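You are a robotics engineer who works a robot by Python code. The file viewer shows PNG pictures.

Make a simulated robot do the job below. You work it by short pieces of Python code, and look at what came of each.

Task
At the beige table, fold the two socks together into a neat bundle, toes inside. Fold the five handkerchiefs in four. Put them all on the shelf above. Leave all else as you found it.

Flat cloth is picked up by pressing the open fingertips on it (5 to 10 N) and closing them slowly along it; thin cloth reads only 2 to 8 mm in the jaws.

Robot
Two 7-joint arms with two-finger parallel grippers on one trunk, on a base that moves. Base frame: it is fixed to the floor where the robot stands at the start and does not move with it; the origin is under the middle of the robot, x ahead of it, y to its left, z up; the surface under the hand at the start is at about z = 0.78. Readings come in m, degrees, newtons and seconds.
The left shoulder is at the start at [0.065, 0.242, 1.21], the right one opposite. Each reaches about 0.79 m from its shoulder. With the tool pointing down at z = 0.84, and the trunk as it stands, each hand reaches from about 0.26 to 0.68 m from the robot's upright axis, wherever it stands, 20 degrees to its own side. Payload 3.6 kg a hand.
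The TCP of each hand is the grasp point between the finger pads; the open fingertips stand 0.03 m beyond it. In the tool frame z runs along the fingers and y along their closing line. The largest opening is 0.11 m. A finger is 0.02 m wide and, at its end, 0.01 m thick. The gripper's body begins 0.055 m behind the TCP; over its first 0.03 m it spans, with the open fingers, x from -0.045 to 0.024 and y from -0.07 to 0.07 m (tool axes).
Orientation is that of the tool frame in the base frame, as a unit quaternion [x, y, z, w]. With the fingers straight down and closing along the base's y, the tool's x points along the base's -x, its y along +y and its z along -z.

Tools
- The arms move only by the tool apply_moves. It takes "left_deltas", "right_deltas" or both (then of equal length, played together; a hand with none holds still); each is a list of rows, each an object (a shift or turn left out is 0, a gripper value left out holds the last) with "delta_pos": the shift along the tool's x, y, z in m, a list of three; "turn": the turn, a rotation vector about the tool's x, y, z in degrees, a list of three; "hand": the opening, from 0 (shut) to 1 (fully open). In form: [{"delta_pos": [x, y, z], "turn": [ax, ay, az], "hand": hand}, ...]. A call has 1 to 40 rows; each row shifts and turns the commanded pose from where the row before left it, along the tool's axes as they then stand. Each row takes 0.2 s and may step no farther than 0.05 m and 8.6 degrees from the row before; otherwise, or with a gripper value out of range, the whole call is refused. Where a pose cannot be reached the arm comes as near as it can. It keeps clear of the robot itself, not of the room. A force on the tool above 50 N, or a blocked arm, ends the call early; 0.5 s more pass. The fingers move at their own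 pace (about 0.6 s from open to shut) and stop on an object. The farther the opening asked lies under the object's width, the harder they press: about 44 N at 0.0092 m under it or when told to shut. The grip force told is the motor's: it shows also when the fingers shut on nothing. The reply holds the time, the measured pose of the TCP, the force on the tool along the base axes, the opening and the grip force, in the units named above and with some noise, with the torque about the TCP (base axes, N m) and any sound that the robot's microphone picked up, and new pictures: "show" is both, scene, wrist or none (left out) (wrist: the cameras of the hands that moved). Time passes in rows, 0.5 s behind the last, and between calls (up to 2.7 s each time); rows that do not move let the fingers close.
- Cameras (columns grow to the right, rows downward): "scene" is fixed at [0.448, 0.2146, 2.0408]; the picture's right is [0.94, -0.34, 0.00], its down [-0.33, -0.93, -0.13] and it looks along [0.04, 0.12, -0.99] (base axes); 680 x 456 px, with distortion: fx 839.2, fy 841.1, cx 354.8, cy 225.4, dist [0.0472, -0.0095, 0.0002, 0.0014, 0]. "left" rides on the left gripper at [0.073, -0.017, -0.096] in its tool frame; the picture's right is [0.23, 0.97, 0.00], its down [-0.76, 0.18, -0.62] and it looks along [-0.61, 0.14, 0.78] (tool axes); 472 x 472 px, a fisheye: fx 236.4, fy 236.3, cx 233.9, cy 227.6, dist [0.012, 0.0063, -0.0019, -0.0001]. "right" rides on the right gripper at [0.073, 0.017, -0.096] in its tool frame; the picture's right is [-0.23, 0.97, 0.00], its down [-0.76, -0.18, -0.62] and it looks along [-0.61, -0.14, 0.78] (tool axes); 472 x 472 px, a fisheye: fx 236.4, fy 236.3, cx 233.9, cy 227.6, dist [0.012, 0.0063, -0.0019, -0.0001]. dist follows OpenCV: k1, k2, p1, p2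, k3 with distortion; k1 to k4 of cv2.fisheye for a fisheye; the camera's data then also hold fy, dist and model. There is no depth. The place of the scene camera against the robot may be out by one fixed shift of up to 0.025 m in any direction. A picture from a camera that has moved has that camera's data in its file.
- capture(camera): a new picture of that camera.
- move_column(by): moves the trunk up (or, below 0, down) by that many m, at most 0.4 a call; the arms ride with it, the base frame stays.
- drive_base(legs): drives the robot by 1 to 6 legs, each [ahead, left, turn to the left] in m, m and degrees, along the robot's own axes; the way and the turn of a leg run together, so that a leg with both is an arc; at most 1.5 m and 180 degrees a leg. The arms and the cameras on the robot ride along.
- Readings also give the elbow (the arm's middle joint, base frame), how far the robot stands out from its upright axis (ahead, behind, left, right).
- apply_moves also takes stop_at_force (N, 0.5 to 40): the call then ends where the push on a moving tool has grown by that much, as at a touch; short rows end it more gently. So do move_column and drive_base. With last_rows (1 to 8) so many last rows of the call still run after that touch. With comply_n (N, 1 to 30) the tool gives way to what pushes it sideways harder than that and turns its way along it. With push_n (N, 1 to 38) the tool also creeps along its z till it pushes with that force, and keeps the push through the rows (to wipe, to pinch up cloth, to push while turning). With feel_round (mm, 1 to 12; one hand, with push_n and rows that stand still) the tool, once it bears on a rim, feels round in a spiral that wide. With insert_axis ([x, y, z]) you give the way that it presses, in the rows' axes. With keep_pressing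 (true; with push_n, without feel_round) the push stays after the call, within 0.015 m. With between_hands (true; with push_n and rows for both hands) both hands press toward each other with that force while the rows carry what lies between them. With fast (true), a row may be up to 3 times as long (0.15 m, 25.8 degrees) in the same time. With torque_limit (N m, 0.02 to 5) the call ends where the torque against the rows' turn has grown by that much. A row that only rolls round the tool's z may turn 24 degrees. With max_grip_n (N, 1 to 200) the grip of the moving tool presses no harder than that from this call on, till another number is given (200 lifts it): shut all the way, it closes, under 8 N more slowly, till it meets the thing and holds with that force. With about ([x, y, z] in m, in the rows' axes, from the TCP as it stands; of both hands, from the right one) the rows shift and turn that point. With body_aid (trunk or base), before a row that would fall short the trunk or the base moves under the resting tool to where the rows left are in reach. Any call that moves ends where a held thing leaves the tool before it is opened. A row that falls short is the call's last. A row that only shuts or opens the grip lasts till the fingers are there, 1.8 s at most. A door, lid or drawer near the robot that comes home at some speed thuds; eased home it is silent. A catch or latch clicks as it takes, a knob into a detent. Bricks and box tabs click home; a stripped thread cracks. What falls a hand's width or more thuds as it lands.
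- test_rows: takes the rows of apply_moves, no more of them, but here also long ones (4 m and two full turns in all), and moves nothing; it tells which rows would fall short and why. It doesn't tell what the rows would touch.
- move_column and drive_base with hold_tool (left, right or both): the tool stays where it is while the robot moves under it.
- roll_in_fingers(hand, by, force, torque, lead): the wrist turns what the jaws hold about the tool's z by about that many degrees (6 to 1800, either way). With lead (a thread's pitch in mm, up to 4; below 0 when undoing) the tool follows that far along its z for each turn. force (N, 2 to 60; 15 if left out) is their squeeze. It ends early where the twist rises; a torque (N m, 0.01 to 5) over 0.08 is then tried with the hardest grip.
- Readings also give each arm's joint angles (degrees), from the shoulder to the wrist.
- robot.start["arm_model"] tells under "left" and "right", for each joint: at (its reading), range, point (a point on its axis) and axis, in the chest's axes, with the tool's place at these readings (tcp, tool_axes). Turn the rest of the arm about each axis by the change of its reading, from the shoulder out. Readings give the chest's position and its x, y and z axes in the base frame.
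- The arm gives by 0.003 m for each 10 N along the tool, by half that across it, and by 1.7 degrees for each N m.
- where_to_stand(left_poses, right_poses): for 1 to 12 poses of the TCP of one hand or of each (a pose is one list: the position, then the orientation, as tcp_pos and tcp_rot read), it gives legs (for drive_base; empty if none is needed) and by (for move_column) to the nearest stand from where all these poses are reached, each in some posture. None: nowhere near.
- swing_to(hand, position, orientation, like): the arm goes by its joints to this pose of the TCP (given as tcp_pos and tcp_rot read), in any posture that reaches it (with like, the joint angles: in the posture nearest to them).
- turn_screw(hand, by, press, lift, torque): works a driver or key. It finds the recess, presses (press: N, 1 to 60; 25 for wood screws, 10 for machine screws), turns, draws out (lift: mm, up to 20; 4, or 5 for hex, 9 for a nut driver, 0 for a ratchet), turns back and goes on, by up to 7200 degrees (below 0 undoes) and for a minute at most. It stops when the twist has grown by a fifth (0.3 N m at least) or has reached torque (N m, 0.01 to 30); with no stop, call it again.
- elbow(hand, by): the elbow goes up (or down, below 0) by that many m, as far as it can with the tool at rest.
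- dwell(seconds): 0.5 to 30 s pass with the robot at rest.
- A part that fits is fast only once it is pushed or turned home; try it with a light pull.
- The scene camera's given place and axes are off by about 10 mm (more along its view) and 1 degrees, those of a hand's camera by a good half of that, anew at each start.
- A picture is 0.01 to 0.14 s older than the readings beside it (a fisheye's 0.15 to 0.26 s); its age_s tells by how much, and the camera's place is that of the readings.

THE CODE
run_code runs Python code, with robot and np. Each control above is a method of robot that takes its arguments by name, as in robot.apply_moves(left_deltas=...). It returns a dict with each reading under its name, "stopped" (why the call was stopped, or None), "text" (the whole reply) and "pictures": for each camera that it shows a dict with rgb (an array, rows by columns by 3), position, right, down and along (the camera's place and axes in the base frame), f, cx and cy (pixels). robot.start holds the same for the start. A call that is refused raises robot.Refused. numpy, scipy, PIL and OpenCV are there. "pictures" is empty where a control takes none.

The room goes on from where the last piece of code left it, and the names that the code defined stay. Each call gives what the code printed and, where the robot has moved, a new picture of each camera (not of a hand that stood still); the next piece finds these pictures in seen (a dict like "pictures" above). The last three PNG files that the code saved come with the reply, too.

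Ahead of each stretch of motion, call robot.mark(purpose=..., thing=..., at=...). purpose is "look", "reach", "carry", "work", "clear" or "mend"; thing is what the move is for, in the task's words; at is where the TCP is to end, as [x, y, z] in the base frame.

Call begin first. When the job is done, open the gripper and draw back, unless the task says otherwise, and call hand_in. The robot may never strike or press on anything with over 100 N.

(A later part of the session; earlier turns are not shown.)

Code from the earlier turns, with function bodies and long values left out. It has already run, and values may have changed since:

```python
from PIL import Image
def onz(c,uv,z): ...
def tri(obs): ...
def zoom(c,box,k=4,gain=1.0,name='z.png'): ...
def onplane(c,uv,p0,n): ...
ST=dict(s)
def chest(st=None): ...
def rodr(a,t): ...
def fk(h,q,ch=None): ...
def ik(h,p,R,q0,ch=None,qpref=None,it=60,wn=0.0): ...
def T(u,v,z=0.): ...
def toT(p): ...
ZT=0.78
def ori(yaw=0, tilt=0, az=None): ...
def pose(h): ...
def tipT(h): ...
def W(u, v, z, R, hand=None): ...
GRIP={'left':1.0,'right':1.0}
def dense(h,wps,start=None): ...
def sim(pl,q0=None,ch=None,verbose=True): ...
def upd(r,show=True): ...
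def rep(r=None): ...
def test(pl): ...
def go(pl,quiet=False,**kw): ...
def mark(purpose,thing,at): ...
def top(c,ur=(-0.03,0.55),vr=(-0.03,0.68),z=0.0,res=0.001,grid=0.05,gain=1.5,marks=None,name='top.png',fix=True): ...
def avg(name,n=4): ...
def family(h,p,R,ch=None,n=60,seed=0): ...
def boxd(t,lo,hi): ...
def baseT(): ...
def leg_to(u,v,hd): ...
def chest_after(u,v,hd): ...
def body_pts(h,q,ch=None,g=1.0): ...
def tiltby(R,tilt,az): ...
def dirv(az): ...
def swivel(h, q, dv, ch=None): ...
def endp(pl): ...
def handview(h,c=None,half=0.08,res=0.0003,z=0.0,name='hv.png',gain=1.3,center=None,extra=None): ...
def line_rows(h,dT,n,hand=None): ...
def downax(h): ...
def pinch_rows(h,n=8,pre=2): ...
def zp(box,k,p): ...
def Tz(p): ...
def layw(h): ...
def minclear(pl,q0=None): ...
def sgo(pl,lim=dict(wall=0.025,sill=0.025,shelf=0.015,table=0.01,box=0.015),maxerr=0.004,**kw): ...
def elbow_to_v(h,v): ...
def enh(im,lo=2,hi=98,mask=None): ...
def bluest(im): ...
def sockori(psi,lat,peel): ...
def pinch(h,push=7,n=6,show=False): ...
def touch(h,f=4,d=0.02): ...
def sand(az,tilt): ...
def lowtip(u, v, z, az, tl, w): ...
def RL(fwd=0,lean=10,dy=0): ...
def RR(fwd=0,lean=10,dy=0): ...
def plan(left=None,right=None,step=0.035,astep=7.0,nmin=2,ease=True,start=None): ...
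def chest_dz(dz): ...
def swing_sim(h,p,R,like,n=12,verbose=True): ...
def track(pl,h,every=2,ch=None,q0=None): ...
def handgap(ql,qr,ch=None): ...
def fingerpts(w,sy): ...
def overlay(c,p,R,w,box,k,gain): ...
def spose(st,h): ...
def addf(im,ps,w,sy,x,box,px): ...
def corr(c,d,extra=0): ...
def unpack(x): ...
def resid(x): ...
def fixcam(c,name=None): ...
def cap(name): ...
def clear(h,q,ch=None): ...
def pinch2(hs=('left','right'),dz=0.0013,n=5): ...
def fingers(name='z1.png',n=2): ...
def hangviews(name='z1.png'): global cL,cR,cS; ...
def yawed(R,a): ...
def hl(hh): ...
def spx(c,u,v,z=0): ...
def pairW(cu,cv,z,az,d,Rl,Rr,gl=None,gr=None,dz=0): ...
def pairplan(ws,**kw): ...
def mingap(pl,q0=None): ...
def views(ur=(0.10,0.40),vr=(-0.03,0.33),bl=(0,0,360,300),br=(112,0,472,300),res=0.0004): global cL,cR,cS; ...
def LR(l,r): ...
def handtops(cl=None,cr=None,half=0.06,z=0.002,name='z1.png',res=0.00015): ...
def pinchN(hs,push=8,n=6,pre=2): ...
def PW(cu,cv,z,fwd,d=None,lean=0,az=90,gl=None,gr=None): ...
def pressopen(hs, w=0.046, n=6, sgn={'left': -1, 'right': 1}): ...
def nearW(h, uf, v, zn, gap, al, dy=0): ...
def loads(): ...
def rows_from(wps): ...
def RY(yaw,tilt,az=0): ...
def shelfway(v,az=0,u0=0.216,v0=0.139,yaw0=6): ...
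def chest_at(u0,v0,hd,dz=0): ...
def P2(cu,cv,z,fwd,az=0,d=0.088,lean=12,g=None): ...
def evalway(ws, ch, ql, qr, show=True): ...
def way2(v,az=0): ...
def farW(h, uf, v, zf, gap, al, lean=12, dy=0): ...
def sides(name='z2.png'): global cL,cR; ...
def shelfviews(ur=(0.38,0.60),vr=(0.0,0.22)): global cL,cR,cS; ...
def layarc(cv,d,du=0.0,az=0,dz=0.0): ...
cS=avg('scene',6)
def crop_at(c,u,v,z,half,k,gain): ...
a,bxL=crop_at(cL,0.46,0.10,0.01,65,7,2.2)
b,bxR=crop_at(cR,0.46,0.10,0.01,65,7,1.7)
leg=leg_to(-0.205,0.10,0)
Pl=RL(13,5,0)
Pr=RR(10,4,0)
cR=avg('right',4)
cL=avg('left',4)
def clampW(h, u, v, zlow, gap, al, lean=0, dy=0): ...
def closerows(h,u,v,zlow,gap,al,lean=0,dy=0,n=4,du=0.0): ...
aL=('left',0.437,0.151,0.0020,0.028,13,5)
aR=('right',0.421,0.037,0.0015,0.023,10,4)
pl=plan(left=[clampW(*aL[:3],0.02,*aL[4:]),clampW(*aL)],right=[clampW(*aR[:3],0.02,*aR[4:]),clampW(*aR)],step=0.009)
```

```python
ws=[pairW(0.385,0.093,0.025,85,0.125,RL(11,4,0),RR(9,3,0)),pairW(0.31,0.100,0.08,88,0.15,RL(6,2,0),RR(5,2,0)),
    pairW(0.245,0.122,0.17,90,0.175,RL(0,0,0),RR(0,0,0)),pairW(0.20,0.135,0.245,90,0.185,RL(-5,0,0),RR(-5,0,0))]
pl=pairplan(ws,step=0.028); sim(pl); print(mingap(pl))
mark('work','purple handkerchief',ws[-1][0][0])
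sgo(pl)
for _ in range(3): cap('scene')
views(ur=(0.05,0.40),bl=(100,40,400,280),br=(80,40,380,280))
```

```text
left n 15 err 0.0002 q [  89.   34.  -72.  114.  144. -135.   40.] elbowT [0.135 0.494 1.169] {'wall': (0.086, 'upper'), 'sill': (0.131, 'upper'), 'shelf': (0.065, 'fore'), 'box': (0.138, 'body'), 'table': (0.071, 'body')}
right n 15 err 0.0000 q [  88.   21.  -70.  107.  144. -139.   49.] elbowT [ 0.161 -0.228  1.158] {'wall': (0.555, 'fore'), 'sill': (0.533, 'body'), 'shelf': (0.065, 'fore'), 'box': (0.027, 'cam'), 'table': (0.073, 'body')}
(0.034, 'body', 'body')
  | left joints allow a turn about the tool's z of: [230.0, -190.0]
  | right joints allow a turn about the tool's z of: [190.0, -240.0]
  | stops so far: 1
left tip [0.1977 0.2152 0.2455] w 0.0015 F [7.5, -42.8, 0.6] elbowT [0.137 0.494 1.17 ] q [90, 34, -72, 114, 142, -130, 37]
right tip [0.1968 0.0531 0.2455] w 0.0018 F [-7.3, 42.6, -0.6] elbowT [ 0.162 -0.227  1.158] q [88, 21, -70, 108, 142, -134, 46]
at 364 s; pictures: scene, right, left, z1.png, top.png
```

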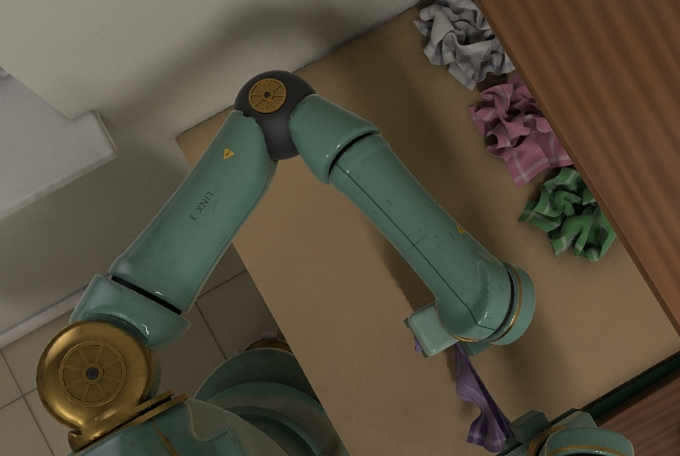

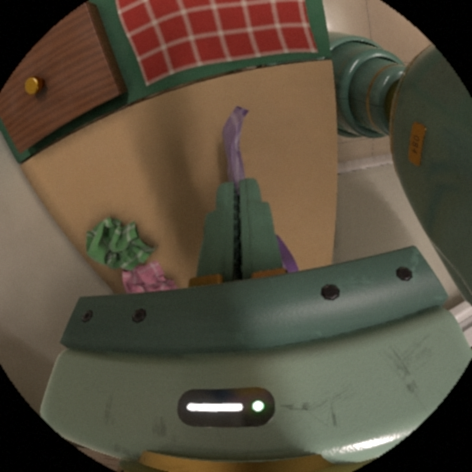

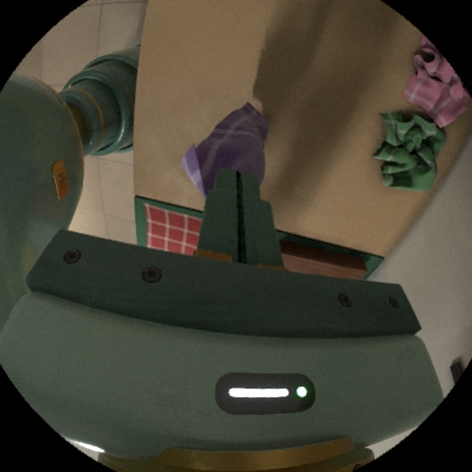

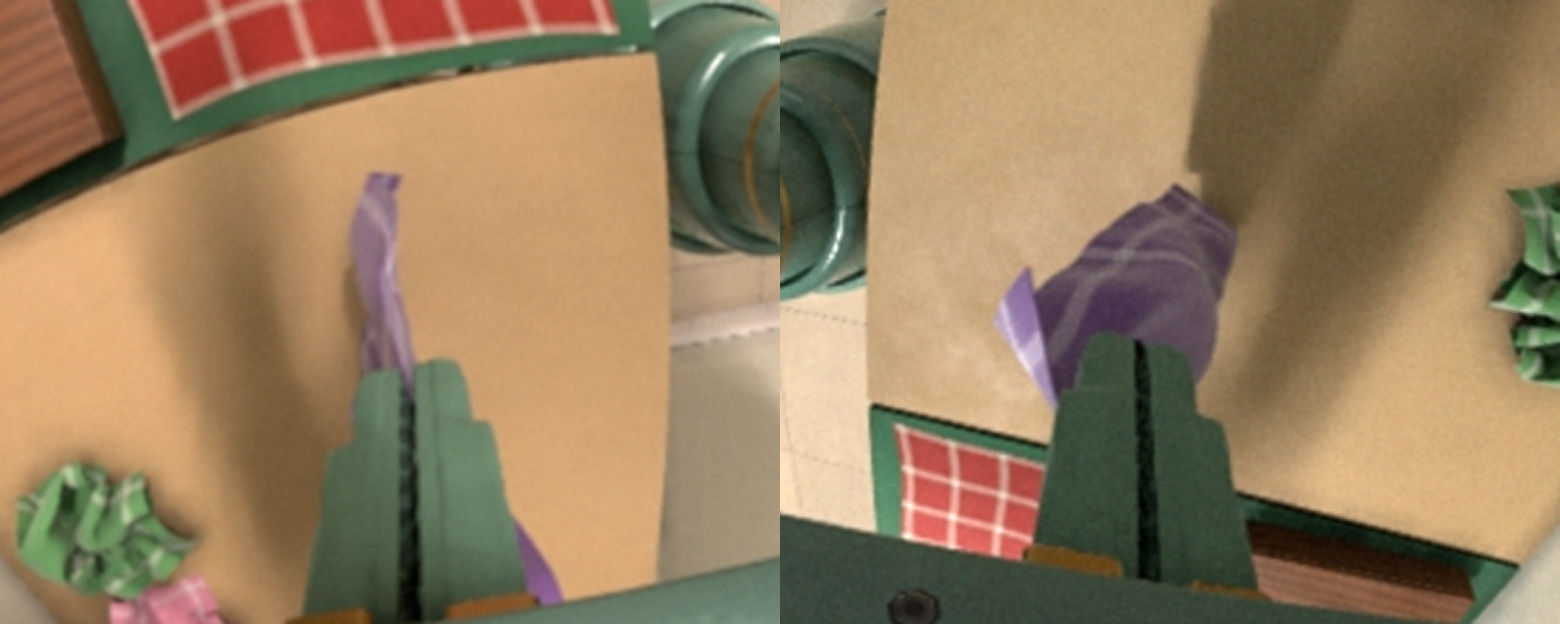

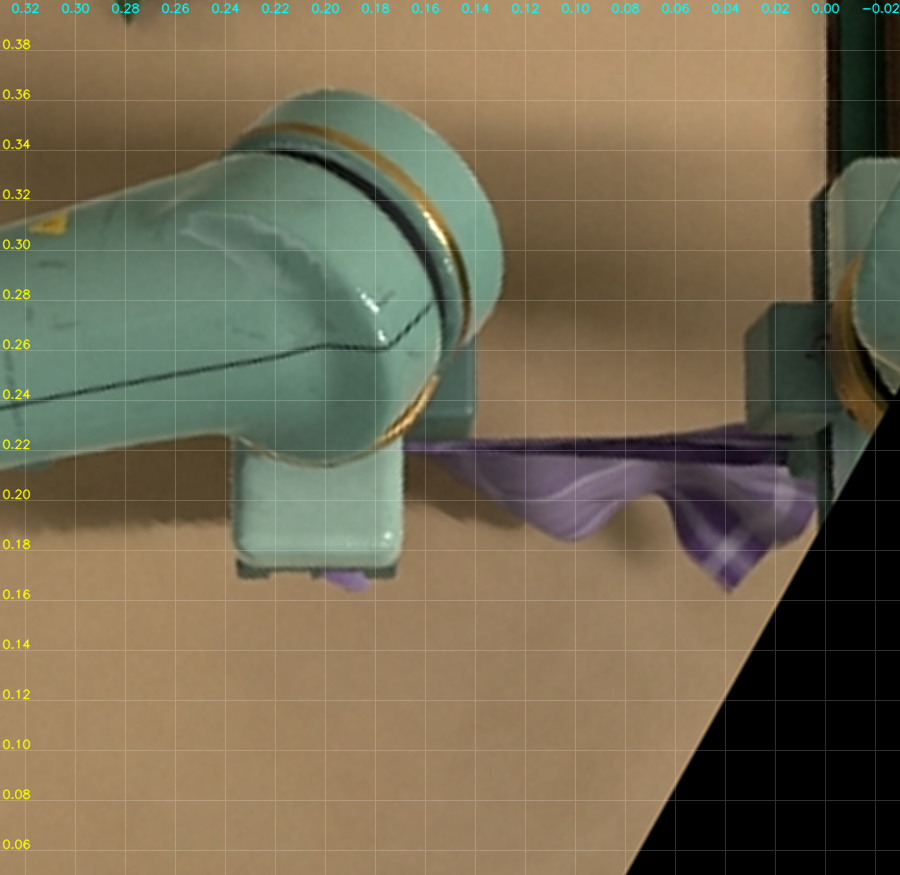

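```python
mark('mend','purple handkerchief',W(0.20,0.212,0.245,RL(-5,0,0))[0])
r=upd(robot.apply_moves(left_deltas=line_rows('left',[0,-0.0155,0],3),right_deltas=line_rows('right',[0,0.0155,0],3)))
for _ in range(3): cap('scene')
views(ur=(0.05,0.40),bl=(100,40,400,280),br=(80,40,380,280))
```

```text
| left joints allow a turn about the tool's z of: [230.0, -190.0]
  | right joints allow a turn about the tool's z of: [190.0, -240.0]
  | stops so far: 1
left tip [0.1994 0.211  0.2432] w 0.0015 F [0.5, -4.2, 0.0] elbowT [0.142 0.484 1.176] q [91, 32, -74, 113, 142, -131, 39]
right tip [0.1994 0.0585 0.2436] w 0.0018 F [-0.6, 3.7, 0.1] elbowT [ 0.166 -0.219  1.171] q [91, 20, -74, 106, 141, -133, 46]
at 366 s; pictures: scene, right, left, z1.png, top.png
```

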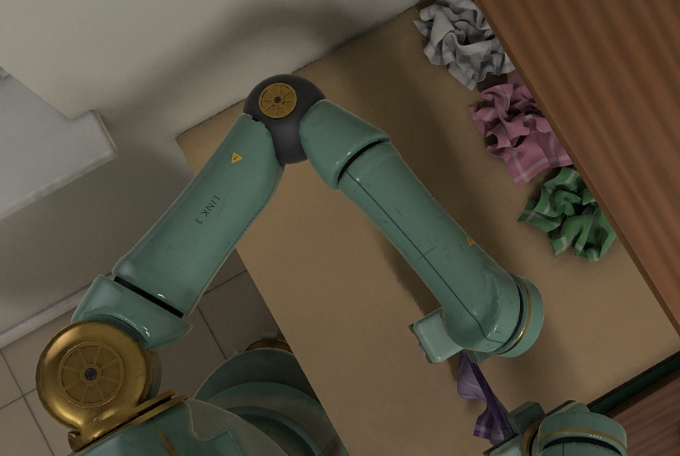

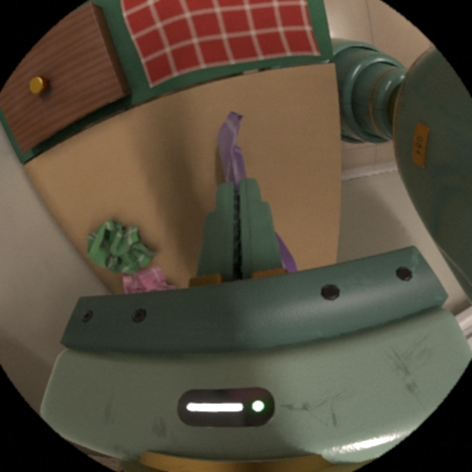

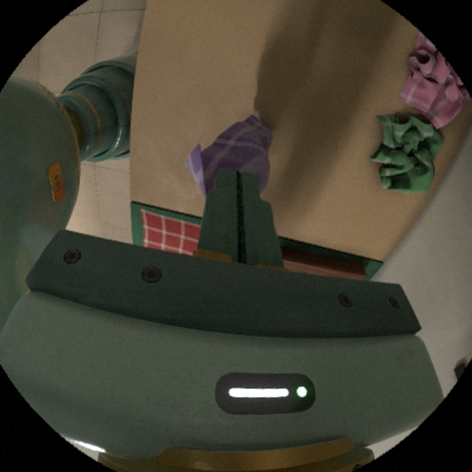

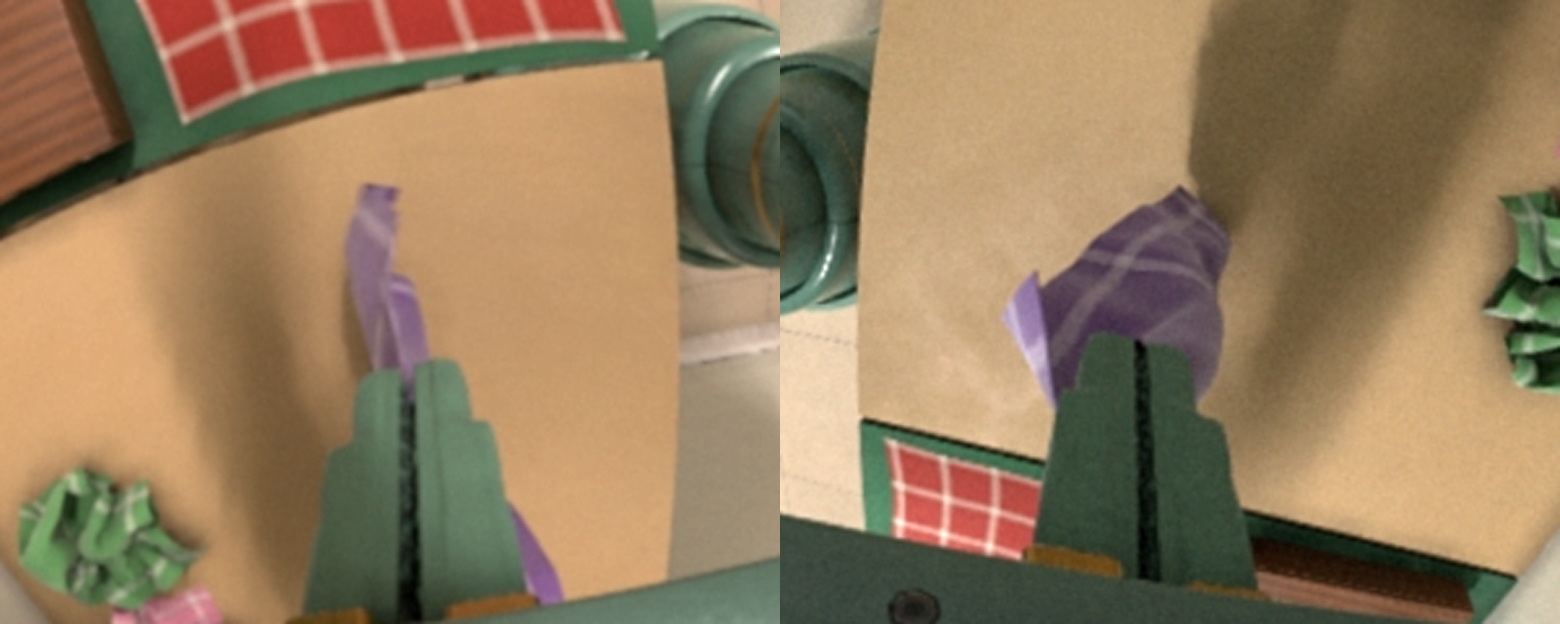

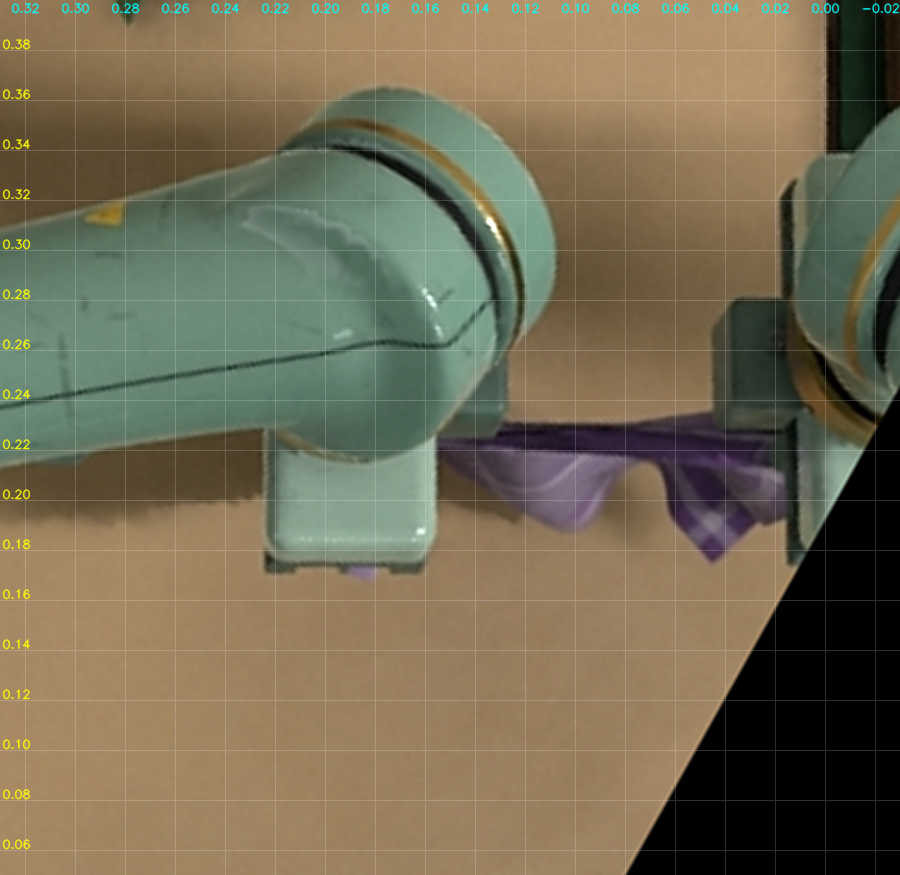

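```python
def PD(cu,cv,z,fwd,d,az=90,gl=None,gr=None,lean=0): return pairW(cu,cv,z,az,d,RL(fwd,lean,az-90),RR(fwd,lean,az-90),gl,gr)
ws=[PD(0.195,0.135,0.215,-6,0.146),PD(0.225,0.135,0.178,-5,0.146),PD(0.285,0.135,0.115,-1,0.146),PD(0.355,0.135,0.04,5,0.146)]
pl=pairplan(ws,step=0.02); sim(pl)
mark('work','purple handkerchief',ws[-1][0][0])
sgo(pl)
views(ur=(0.10,0.42),bl=(0,20,360,300),br=(112,20,472,300))
```

```text
left n 15 err 0.0001 q [  62.   15.  -60.   73.   85. -112.   -7.] elbowT [0.121 0.402 1.031] {'wall': (0.096, 'upper'), 'sill': (0.134, 'upper'), 'shelf': (0.05, 'fore'), 'box': (0.2, 'body'), 'table': (0.116, 'body')}
right n 15 err 0.0001 q [  63.    5.  -60.   65.   80. -112.   -5.] elbowT [ 0.129 -0.141  1.033] {'wall': (0.535, 'fore'), 'sill': (0.509, 'body'), 'shelf': (0.05, 'fore'), 'box': (0.07, 'finger'), 'table': (0.116, 'body')}
  | left joints allow a turn about the tool's z of: [160.0, -180.0]
  | right joints allow a turn about the tool's z of: [180.0, -160.0]
  | stops so far: 1
left tip [0.3559 0.2113 0.0398] w 0.0014 F [0.0, -0.9, 0.1] elbowT [0.121 0.402 1.033] q [62, 16, -60, 73, 85, -112, -7]
right tip [0.3565 0.0607 0.041 ] w 0.0018 F [0.2, 1.0, 0.4] elbowT [ 0.131 -0.143  1.037] q [64, 5, -62, 65, 81, -111, -5]
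at 370 s; pictures: scene, right, left, z1.png, top.png
```

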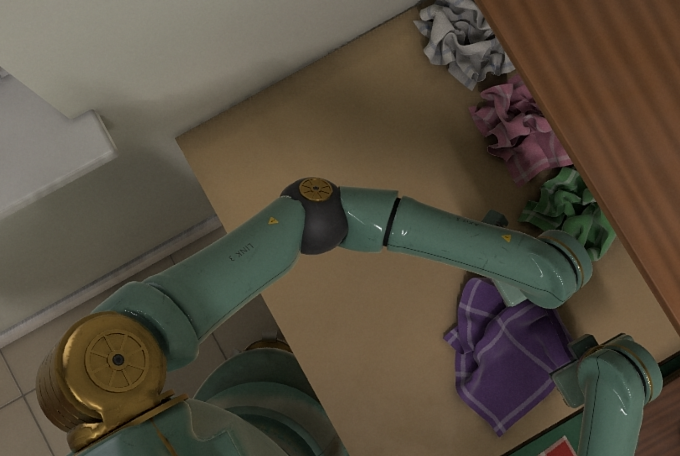

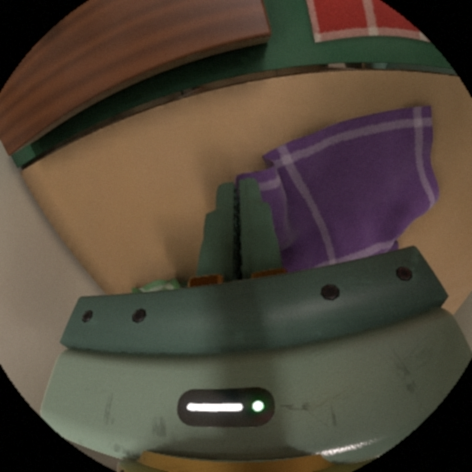

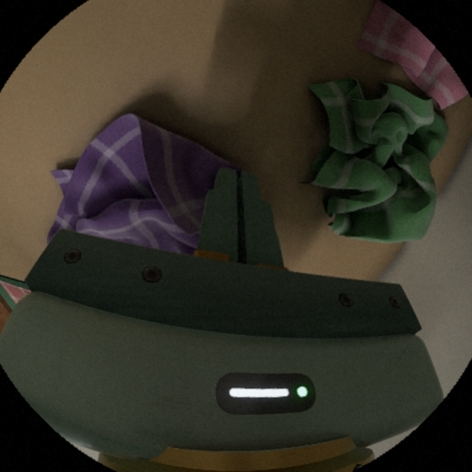

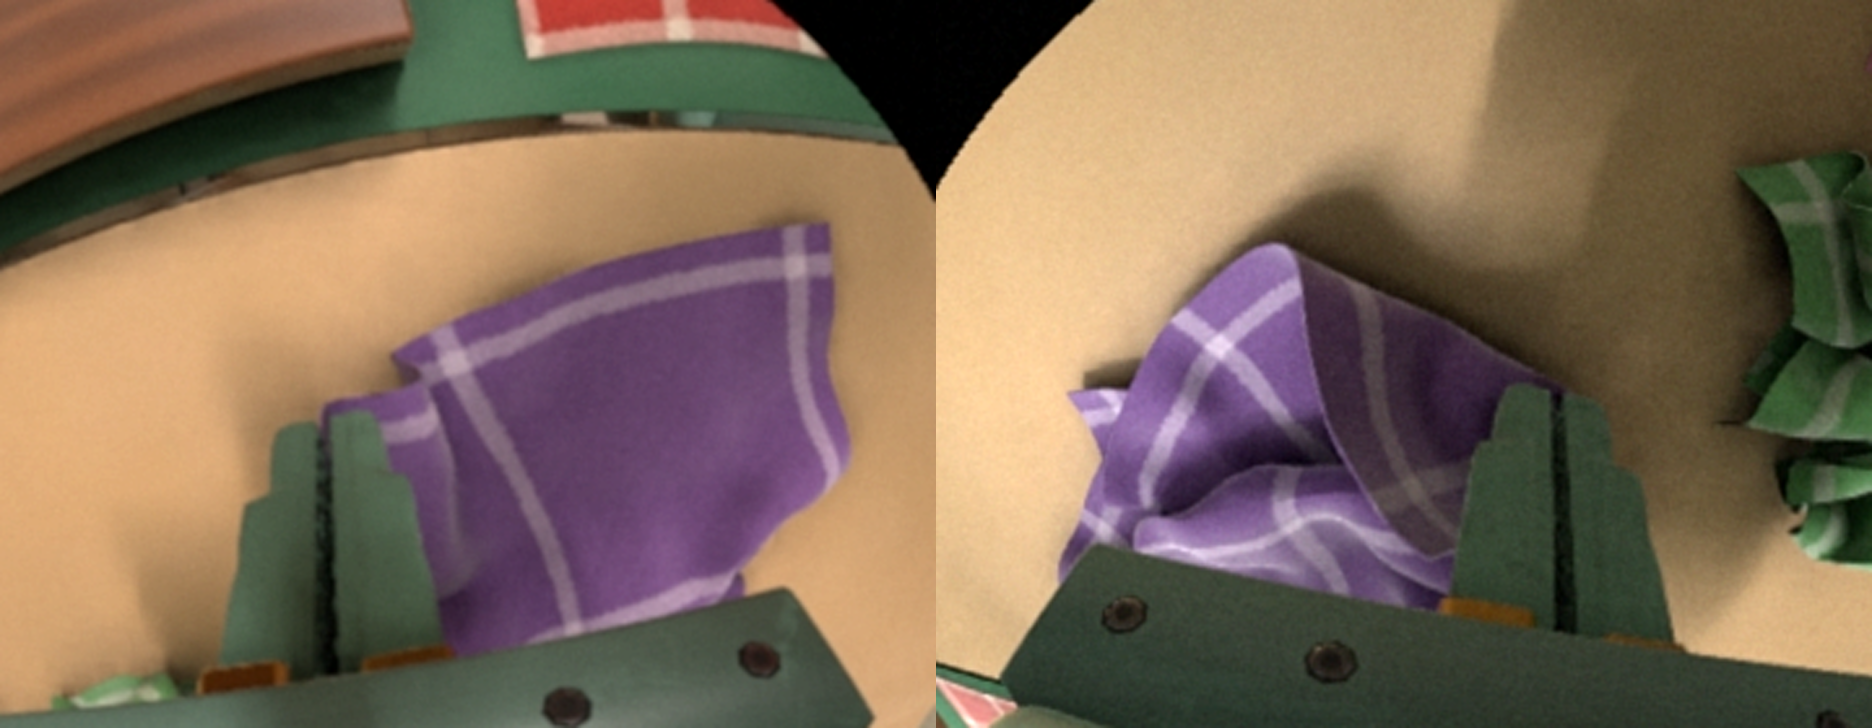

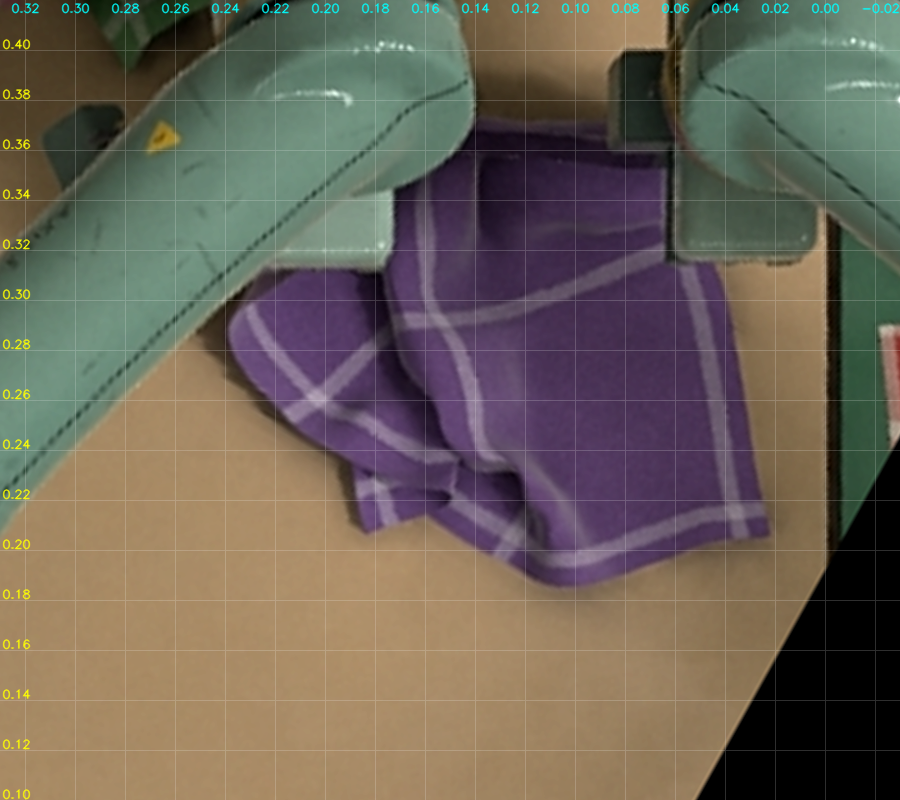

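```python
print(Tz(onz(cR,zp((112,20),2.6,(830,224)),ZT+0.002)),Tz(onz(cR,zp((112,20),2.6,(600,263)),ZT+0.002)),Tz(onz(cR,zp((112,20),2.6,(833,330)),ZT+0.002)))
for ll in (0,10,18):
  for rr in [(5,0,0.356,0.061,0.041),(0,15,0.37,0.055,0.03),(0,25,0.375,0.055,0.03)]:
    Rc=RL(0,ll,100)
    pl=plan(left=[W(0.33,0.21,0.09,RL(3,0,15),0.34),W(0.24,0.11,0.08,RL(0,ll*0.7,65),0.34),W(0.212,0.058,0.004,Rc,0.34)],right=[W(*rr[2:],RR(rr[0],rr[1],0))])
    q=sim(pl,verbose=False); print(ll,rr[:2],q['left'].round(0),q['right'].round(0),handgap(q['left'],q['right']),minclear(pl))
```

```text
[0.20131275 0.02364293 0.002     ] [0.27839501 0.03367216 0.002     ] [0.19549928 0.05802724 0.002     ]
0 (5, 0) [  59.    3.  -79.   82.   88. -112.  121.] [  64.    5.  -62.   65.   81. -111.   -5.] (-0.009, 'fore', 'fore') ({'wall': (0.157, 'upper', 'left'), 'sill': (0.141, 'upper', 'left'), 'shelf': (0.053, 'fore', 'left'), 'box': (0.068, 'body', 'left'), 'table': (0.086, 'body', 'left')}, np.float64(0.0001635200297510943))
0 (0, 15) [  59.    3.  -79.   82.   88. -112.  121.] [  62.    8.  -53.   57.   87. -100.  -23.] (0.023, 'body', 'body') ({'wall': (0.157, 'upper', 'left'), 'sill': (0.141, 'upper', 'left'), 'shelf': (0.053, 'fore', 'left'), 'box': (0.051, 'cam', 'right'), 'table': (0.086, 'body', 'left')}, np.float64(0.00014736609083521924))
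0 (0, 25) [  59.    3.  -79.   82.   88. -112.  121.] [ 59.  10. -48.  57.  91. -95. -32.] (0.026, 'body', 'body') ({'wall': (0.157, 'upper', 'left'), 'sill': (0.141, 'upper', 'left'), 'shelf': (0.053, 'fore', 'left'), 'box': (0.032, 'cam', 'right'), 'table': (0.086, 'body', 'left')}, np.float64(0.00014736609083521924))
10 (5, 0) [  55.    3.  -79.   88.   76. -117.  127.] [  64.    5.  -62.   65.   81. -111.   -5.] (0.009, 'fore', 'fore') ({'wall': (0.154, 'upper', 'left'), 'sill': (0.137, 'upper', 'left'), 'shelf': (0.053, 'fore', 'left'), 'box': (0.069, 'finger', 'right'), 'table': (0.083, 'body', 'left')}, np.float64(0.0001635200297510943))
10 (0, 15) [  55.    3.  -79.   88.   76. -117.  127.] [  62.    8.  -53.   57.   87. -100.  -23.] (0.042, 'body', 'body') ({'wall': (0.154, 'upper', 'left'), 'sill': (0.137, 'upper', 'left'), 'shelf': (0.053, 'fore', 'left'), 'box': (0.051, 'cam', 'right'), 'table': (0.083, 'body', 'left')}, np.float64(7.603711539808295e-05))
10 (0, 25) [  55.    3.  -79.   88.   76. -117.  127.] [ 59.  10. -48.  57.  91. -95. -32.] (0.043, 'body', 'body') ({'wall': (0.154, 'upper', 'left'), 'sill': (0.137, 'upper', 'left'), 'shelf': (0.053, 'fore', 'left'), 'box': (0.032, 'cam', 'right'), 'table': (0.083, 'body', 'left')}, np.float64(0.0001350457118852358))
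18 (5, 0) [  51.    2.  -78.   92.   66. -121.  130.] [  64.    5.  -62.   65.   81. -111.   -5.] (0.02, 'fore', 'fore') ({'wall': (0.151, 'upper', 'left'), 'sill': (0.132, 'upper', 'left'), 'shelf': (0.053, 'fore', 'left'), 'box': (0.069, 'finger', 'right'), 'table': (0.078, 'body', 'left')}, np.float64(0.0001635200297510943))
18 (0, 15) [  51.    2.  -78.   92.   66. -121.  130.] [  62.    8.  -53.   57.   87. -100.  -23.] (0.051, 'fore', 'fore') ({'wall': (0.151, 'upper', 'left'), 'sill': (0.132, 'upper', 'left'), 'shelf': (0.053, 'fore', 'left'), 'box': (0.051, 'cam', 'right'), 'table': (0.078, 'body', 'left')}, np.float64(7.603711539808295e-05))
18 (0, 25) [  51.    2.  -78.   92.   66. -121.  130.] [ 59.  10. -48.  57.  91. -95. -32.] (0.057, 'body', 'body') ({'wall': (0.151, 'upper', 'left'), 'sill': (0.132, 'upper', 'left'), 'shelf': (0.053, 'fore', 'left'), 'box': (0.032, 'cam', 'right'), 'table': (0.078, 'body', 'left')}, np.float64(0.0001350457118852358))
at 370 s; pictures: none, as the robot has not moved
```

```python
Rc=RL(0,5,97.5)
mark('mend','purple handkerchief',W(0.210,0.055,0.002,Rc)[0])
pl=plan(left=[W(0.356,0.212,0.045,RL(5,0,2),0.25),W(0.325,0.205,0.095,RL(3,0,18),0.31),W(0.24,0.11,0.075,RL(0,4,70),0.31),W(0.210,0.055,0.02,Rc,0.31)],
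        right=[W(0.360,0.058,0.04,RR(4,4,0)),W(0.366,0.056,0.036,RR(2,12,0)),W(0.372,0.054,0.032,RR(0,18,0)),W(0.372,0.054,0.032,RR(0,19,0))],astep=8)
sim(pl); print(mingap(pl)); sgo(pl)
cL=avg('left',3); cS=avg('scene',3)
top(cL,(0.16,0.30),(-0.01,0.13),z=0.002,res=0.00017,grid=0.01,gain=2.2,name='z1.png',fix=False);
```

```text
left n 15 err 0.0001 q [  59.    3.  -79.   87.   85. -117.  125.] elbowT [0.112 0.331 1.011] {'wall': (0.158, 'upper'), 'sill': (0.142, 'upper'), 'shelf': (0.052, 'fore'), 'box': (0.089, 'body'), 'table': (0.101, 'body')}
right n 15 err 0.0001 q [ 61.   9. -51.  58.  89. -98. -26.] elbowT [ 0.124 -0.166  1.028] {'wall': (0.536, 'fore'), 'sill': (0.569, 'body'), 'shelf': (0.093, 'fore'), 'box': (0.045, 'cam'), 'table': (0.105, 'body')}
(0.035, 'body', 'body')
  | left joints allow a turn about the tool's z of: [290.0, -50.0]
  | right joints allow a turn about the tool's z of: [200.0, -140.0]
  | stops so far: 1
left tip [0.2096 0.0547 0.0198] w 0.0324 F [0.0, 0.2, 0.4] elbowT [0.112 0.331 1.012] q [59, 3, -79, 88, 85, -117, 125]
right tip [0.3719 0.0541 0.0322] w 0.0018 F [0.1, -0.2, 0.1] elbowT [ 0.124 -0.166  1.028] q [60, 9, -51, 58, 89, -99, -26]
at 373 s; pictures: scene, right, left, z1.png
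```

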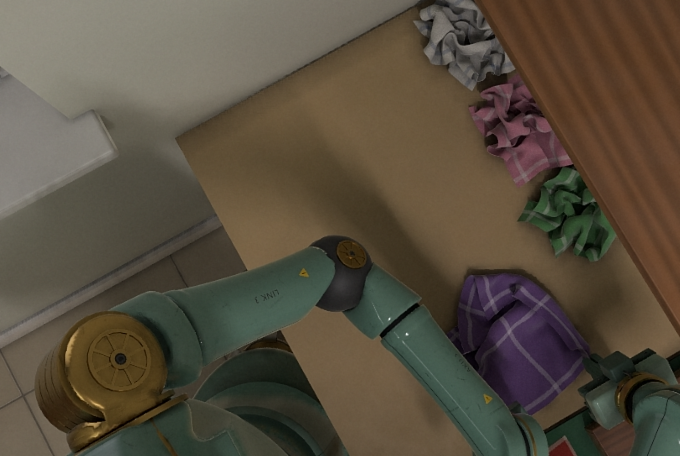

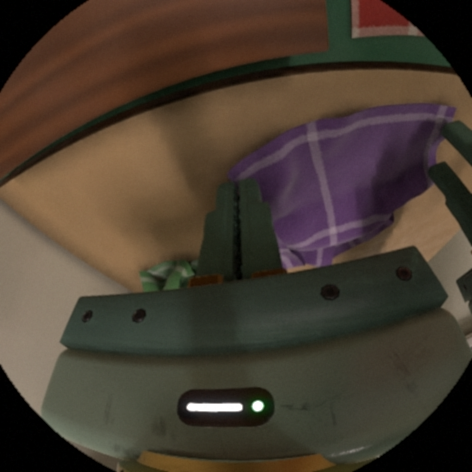

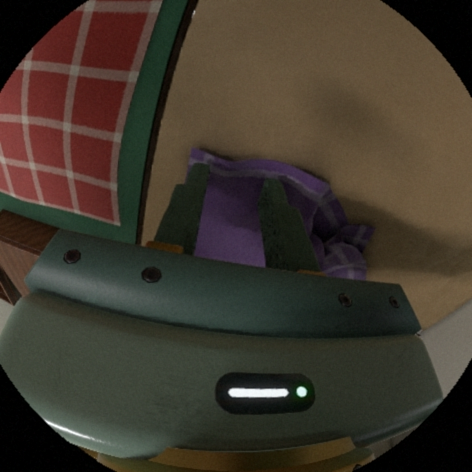

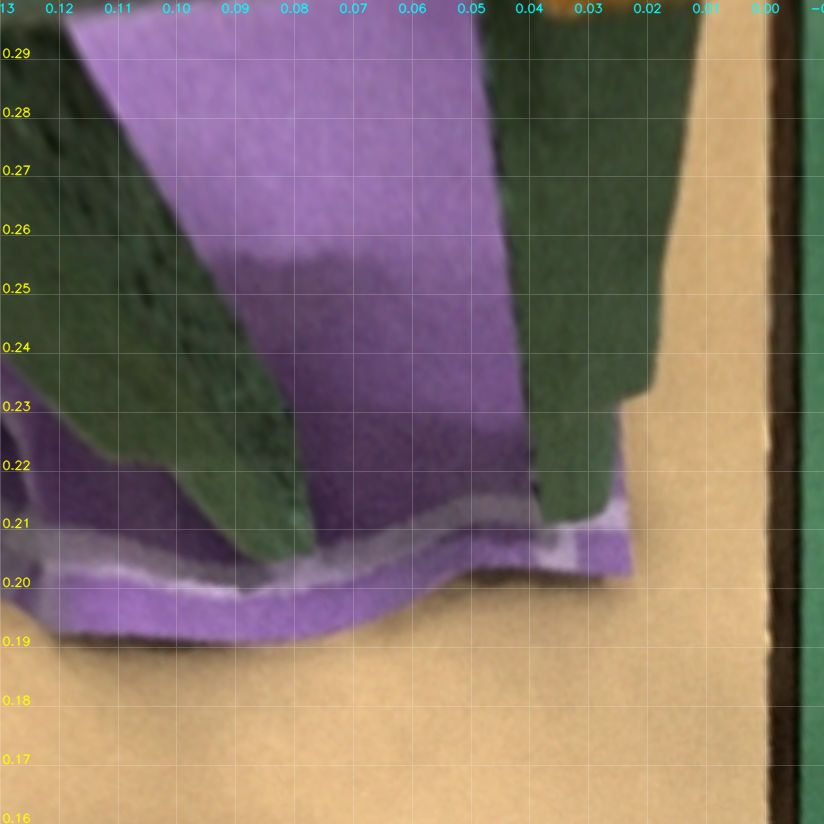

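```python
pl=plan(left=[W(0.211,0.054,0.0048,Rc,0.31)],step=0.012); sgo(pl,quiet=True)
pinchN(('left',),8,6,2)
if ST['left_width']>0.001:
    ws=[pairW(0.283,0.062,0.06,172,0.166,RL(0,4,88),RR(0,16,0),dz=-0.02),
        pairW(0.245,0.095,0.14,138,0.168,RL(0,2,52),RR(0,8,-30)),
        pairW(0.205,0.135,0.24,90,0.170,RL(-4,0,0),RR(-4,0,-75))]
    pl=pairplan(ws,step=0.028,astep=7.5); sim(pl); print(mingap(pl))
    print(np.linalg.norm((pl['left']['p']+0.03*pl['left']['R'][:,:,2])-(pl['right']['p']+0.03*pl['right']['R'][:,:,2]),axis=1).round(3))
```

```text
left pinch: w 0.0015 grip 38.7 tip [0.2114 0.0537 0.0029] F [0.1, -1.1, 8.2] None
took 3.2
left n 16 err 0.0001 q [  82.   30.  -64.  113.  148. -148.   50.] elbowT [0.138 0.477 1.135] {'wall': (0.103, 'upper'), 'sill': (0.137, 'upper'), 'shelf': (0.082, 'body'), 'box': (0.077, 'body'), 'table': (0.083, 'body')}
right n 16 err 0.0002 q [  92.   25.  -77.  111.  132. -121.  113.] elbowT [ 0.158 -0.244  1.181] {'wall': (0.523, 'body'), 'sill': (0.519, 'body'), 'shelf': (0.033, 'fore'), 'box': (0.046, 'cam'), 'table': (0.106, 'body')}
(0.038, 'body', 'body')
[0.163 0.164 0.166 0.167 0.167 0.167 0.168 0.168 0.168 0.167 0.166 0.166
 0.167 0.167 0.168 0.169 0.17 ]
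at 378 s; pictures: scene, left
```

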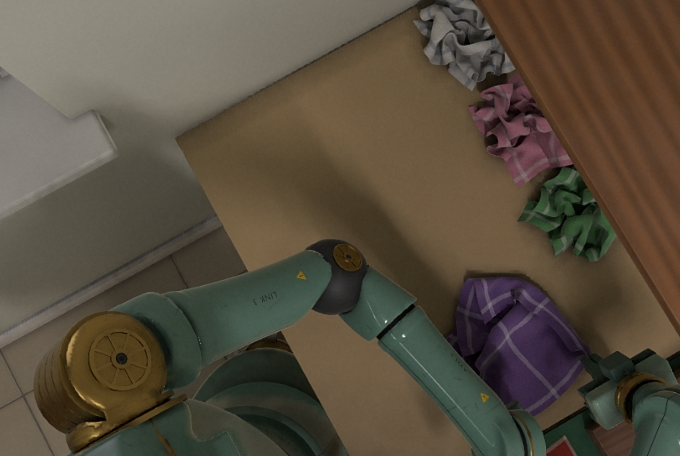

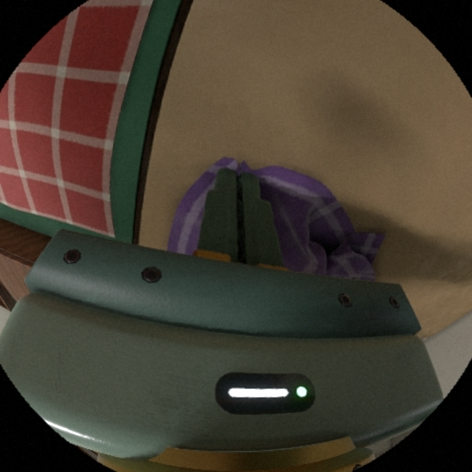

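```python
mark('work','purple handkerchief',ws[-1][0][0])
sgo(pl)
for _ in range(3): cap('scene')
views(ur=(0.05,0.40),bl=(60,0,420,300),br=(60,0,420,300))
```

```text
| left joints allow a turn about the tool's z of: [230.0, -190.0]
  | right joints allow a turn about the tool's z of: [120.0, -310.0]
  | stops so far: 1
left tip [0.2048 0.2195 0.2377] w 0.0015 F [0.4, 0.3, -0.3] elbowT [0.139 0.484 1.159] q [87, 32, -70, 113, 143, -137, 43]
right tip [0.2042 0.0501 0.2397] w 0.0018 F [0.6, -0.3, 0.0] elbowT [ 0.159 -0.245  1.185] q [94, 25, -78, 111, 132, -120, 112]
at 382 s; pictures: scene, right, left, z1.png, top.png
```

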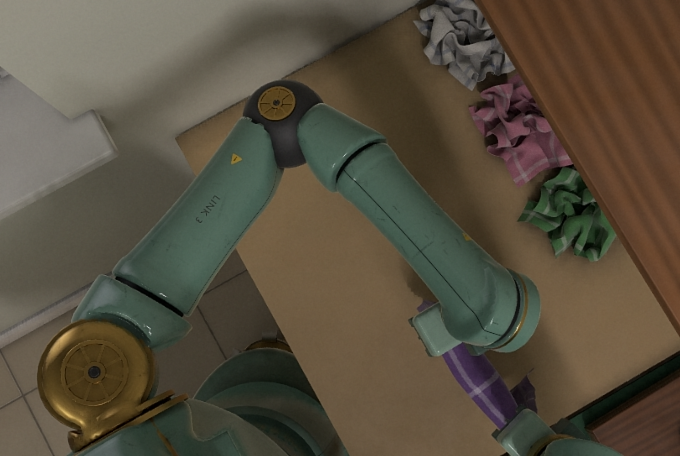

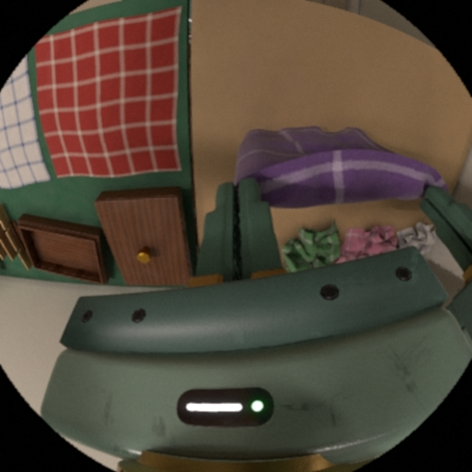

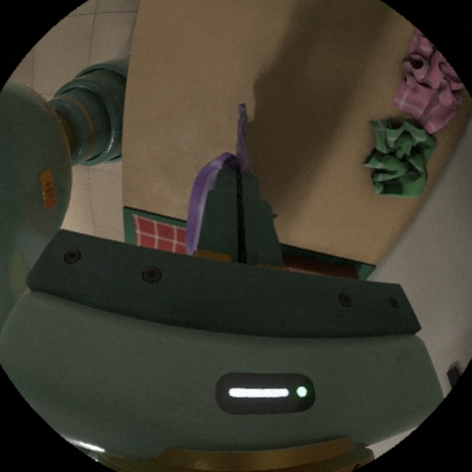

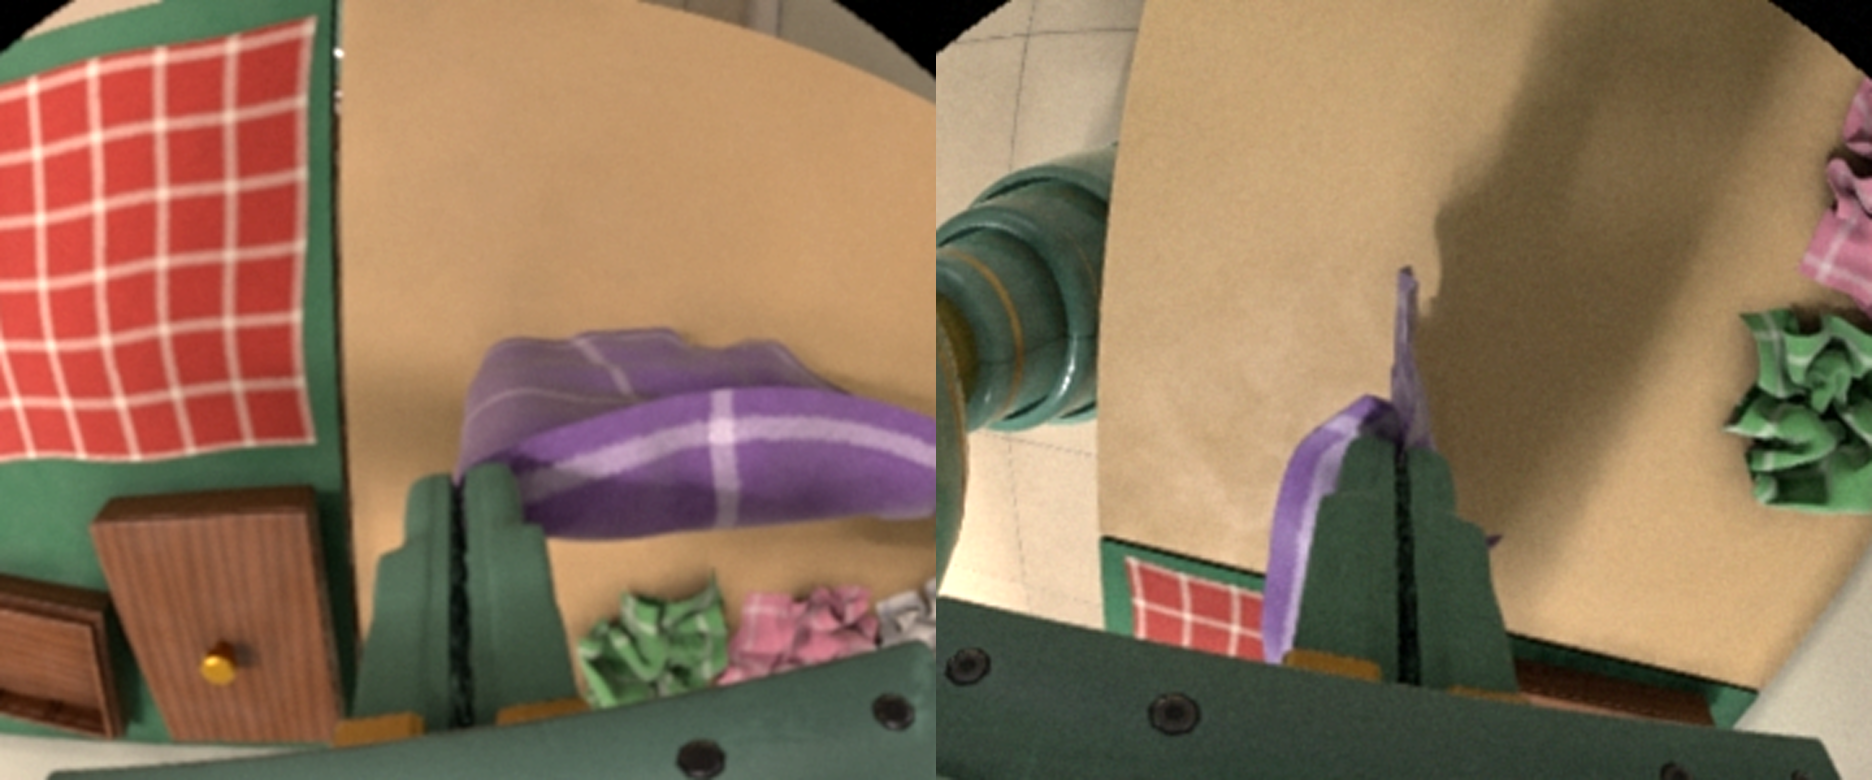

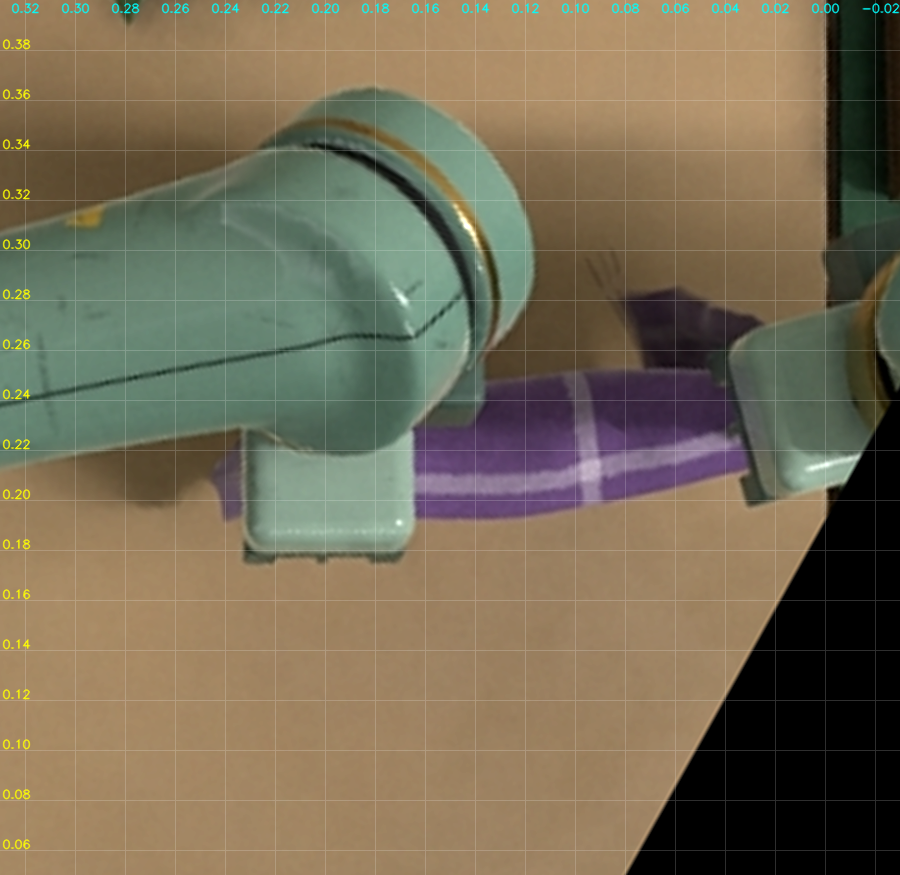

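```python
Rr=tiltby(RR(0,0,-105),-25,0)
w=pairW(0.155,0.14,0.228,90,0.176,RL(-8,0,0),Rr)
pl=pairplan([w],step=0.02,astep=6); sim(pl); print(mingap(pl)); test(pl)
sgo(pl)
for _ in range(3): cap('scene')
views(ur=(0.05,0.40),bl=(60,0,420,300),br=(60,0,420,300))
```

```text
left n 9 err 0.0001 q [  86.   36.  -71.  122.  145. -134.   46.] elbowT [0.129 0.502 1.153] {'wall': (0.078, 'upper'), 'sill': (0.138, 'upper'), 'shelf': (0.083, 'body'), 'box': (0.316, 'finger'), 'table': (0.3, 'body')}
right n 9 err 0.0001 q [  99.   21.  -90.  100.  154. -116.  134.] elbowT [ 0.165 -0.225  1.208] {'wall': (0.519, 'body'), 'sill': (0.511, 'body'), 'shelf': (0.065, 'fore'), 'box': (0.226, 'finger'), 'table': (0.282, 'body')}
(0.042, 'body', 'body')
test: every row is in reach
  | left joints allow a turn about the tool's z of: [240.0, -190.0]
  | right joints allow a turn about the tool's z of: [60.0, -330.0]
  | stops so far: 1
left tip [0.1544 0.2281 0.2288] w 0.0015 F [0.0, 0.0, 0.2] elbowT [0.128 0.504 1.156] q [86, 36, -72, 122, 145, -132, 45]
right tip [0.1556 0.0528 0.2276] w 0.0018 F [0.0, -0.2, 0.4] elbowT [ 0.165 -0.224  1.208] q [99, 21, -90, 100, 154, -116, 134]
at 386 s; pictures: scene, right, left, z1.png, top.png
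```

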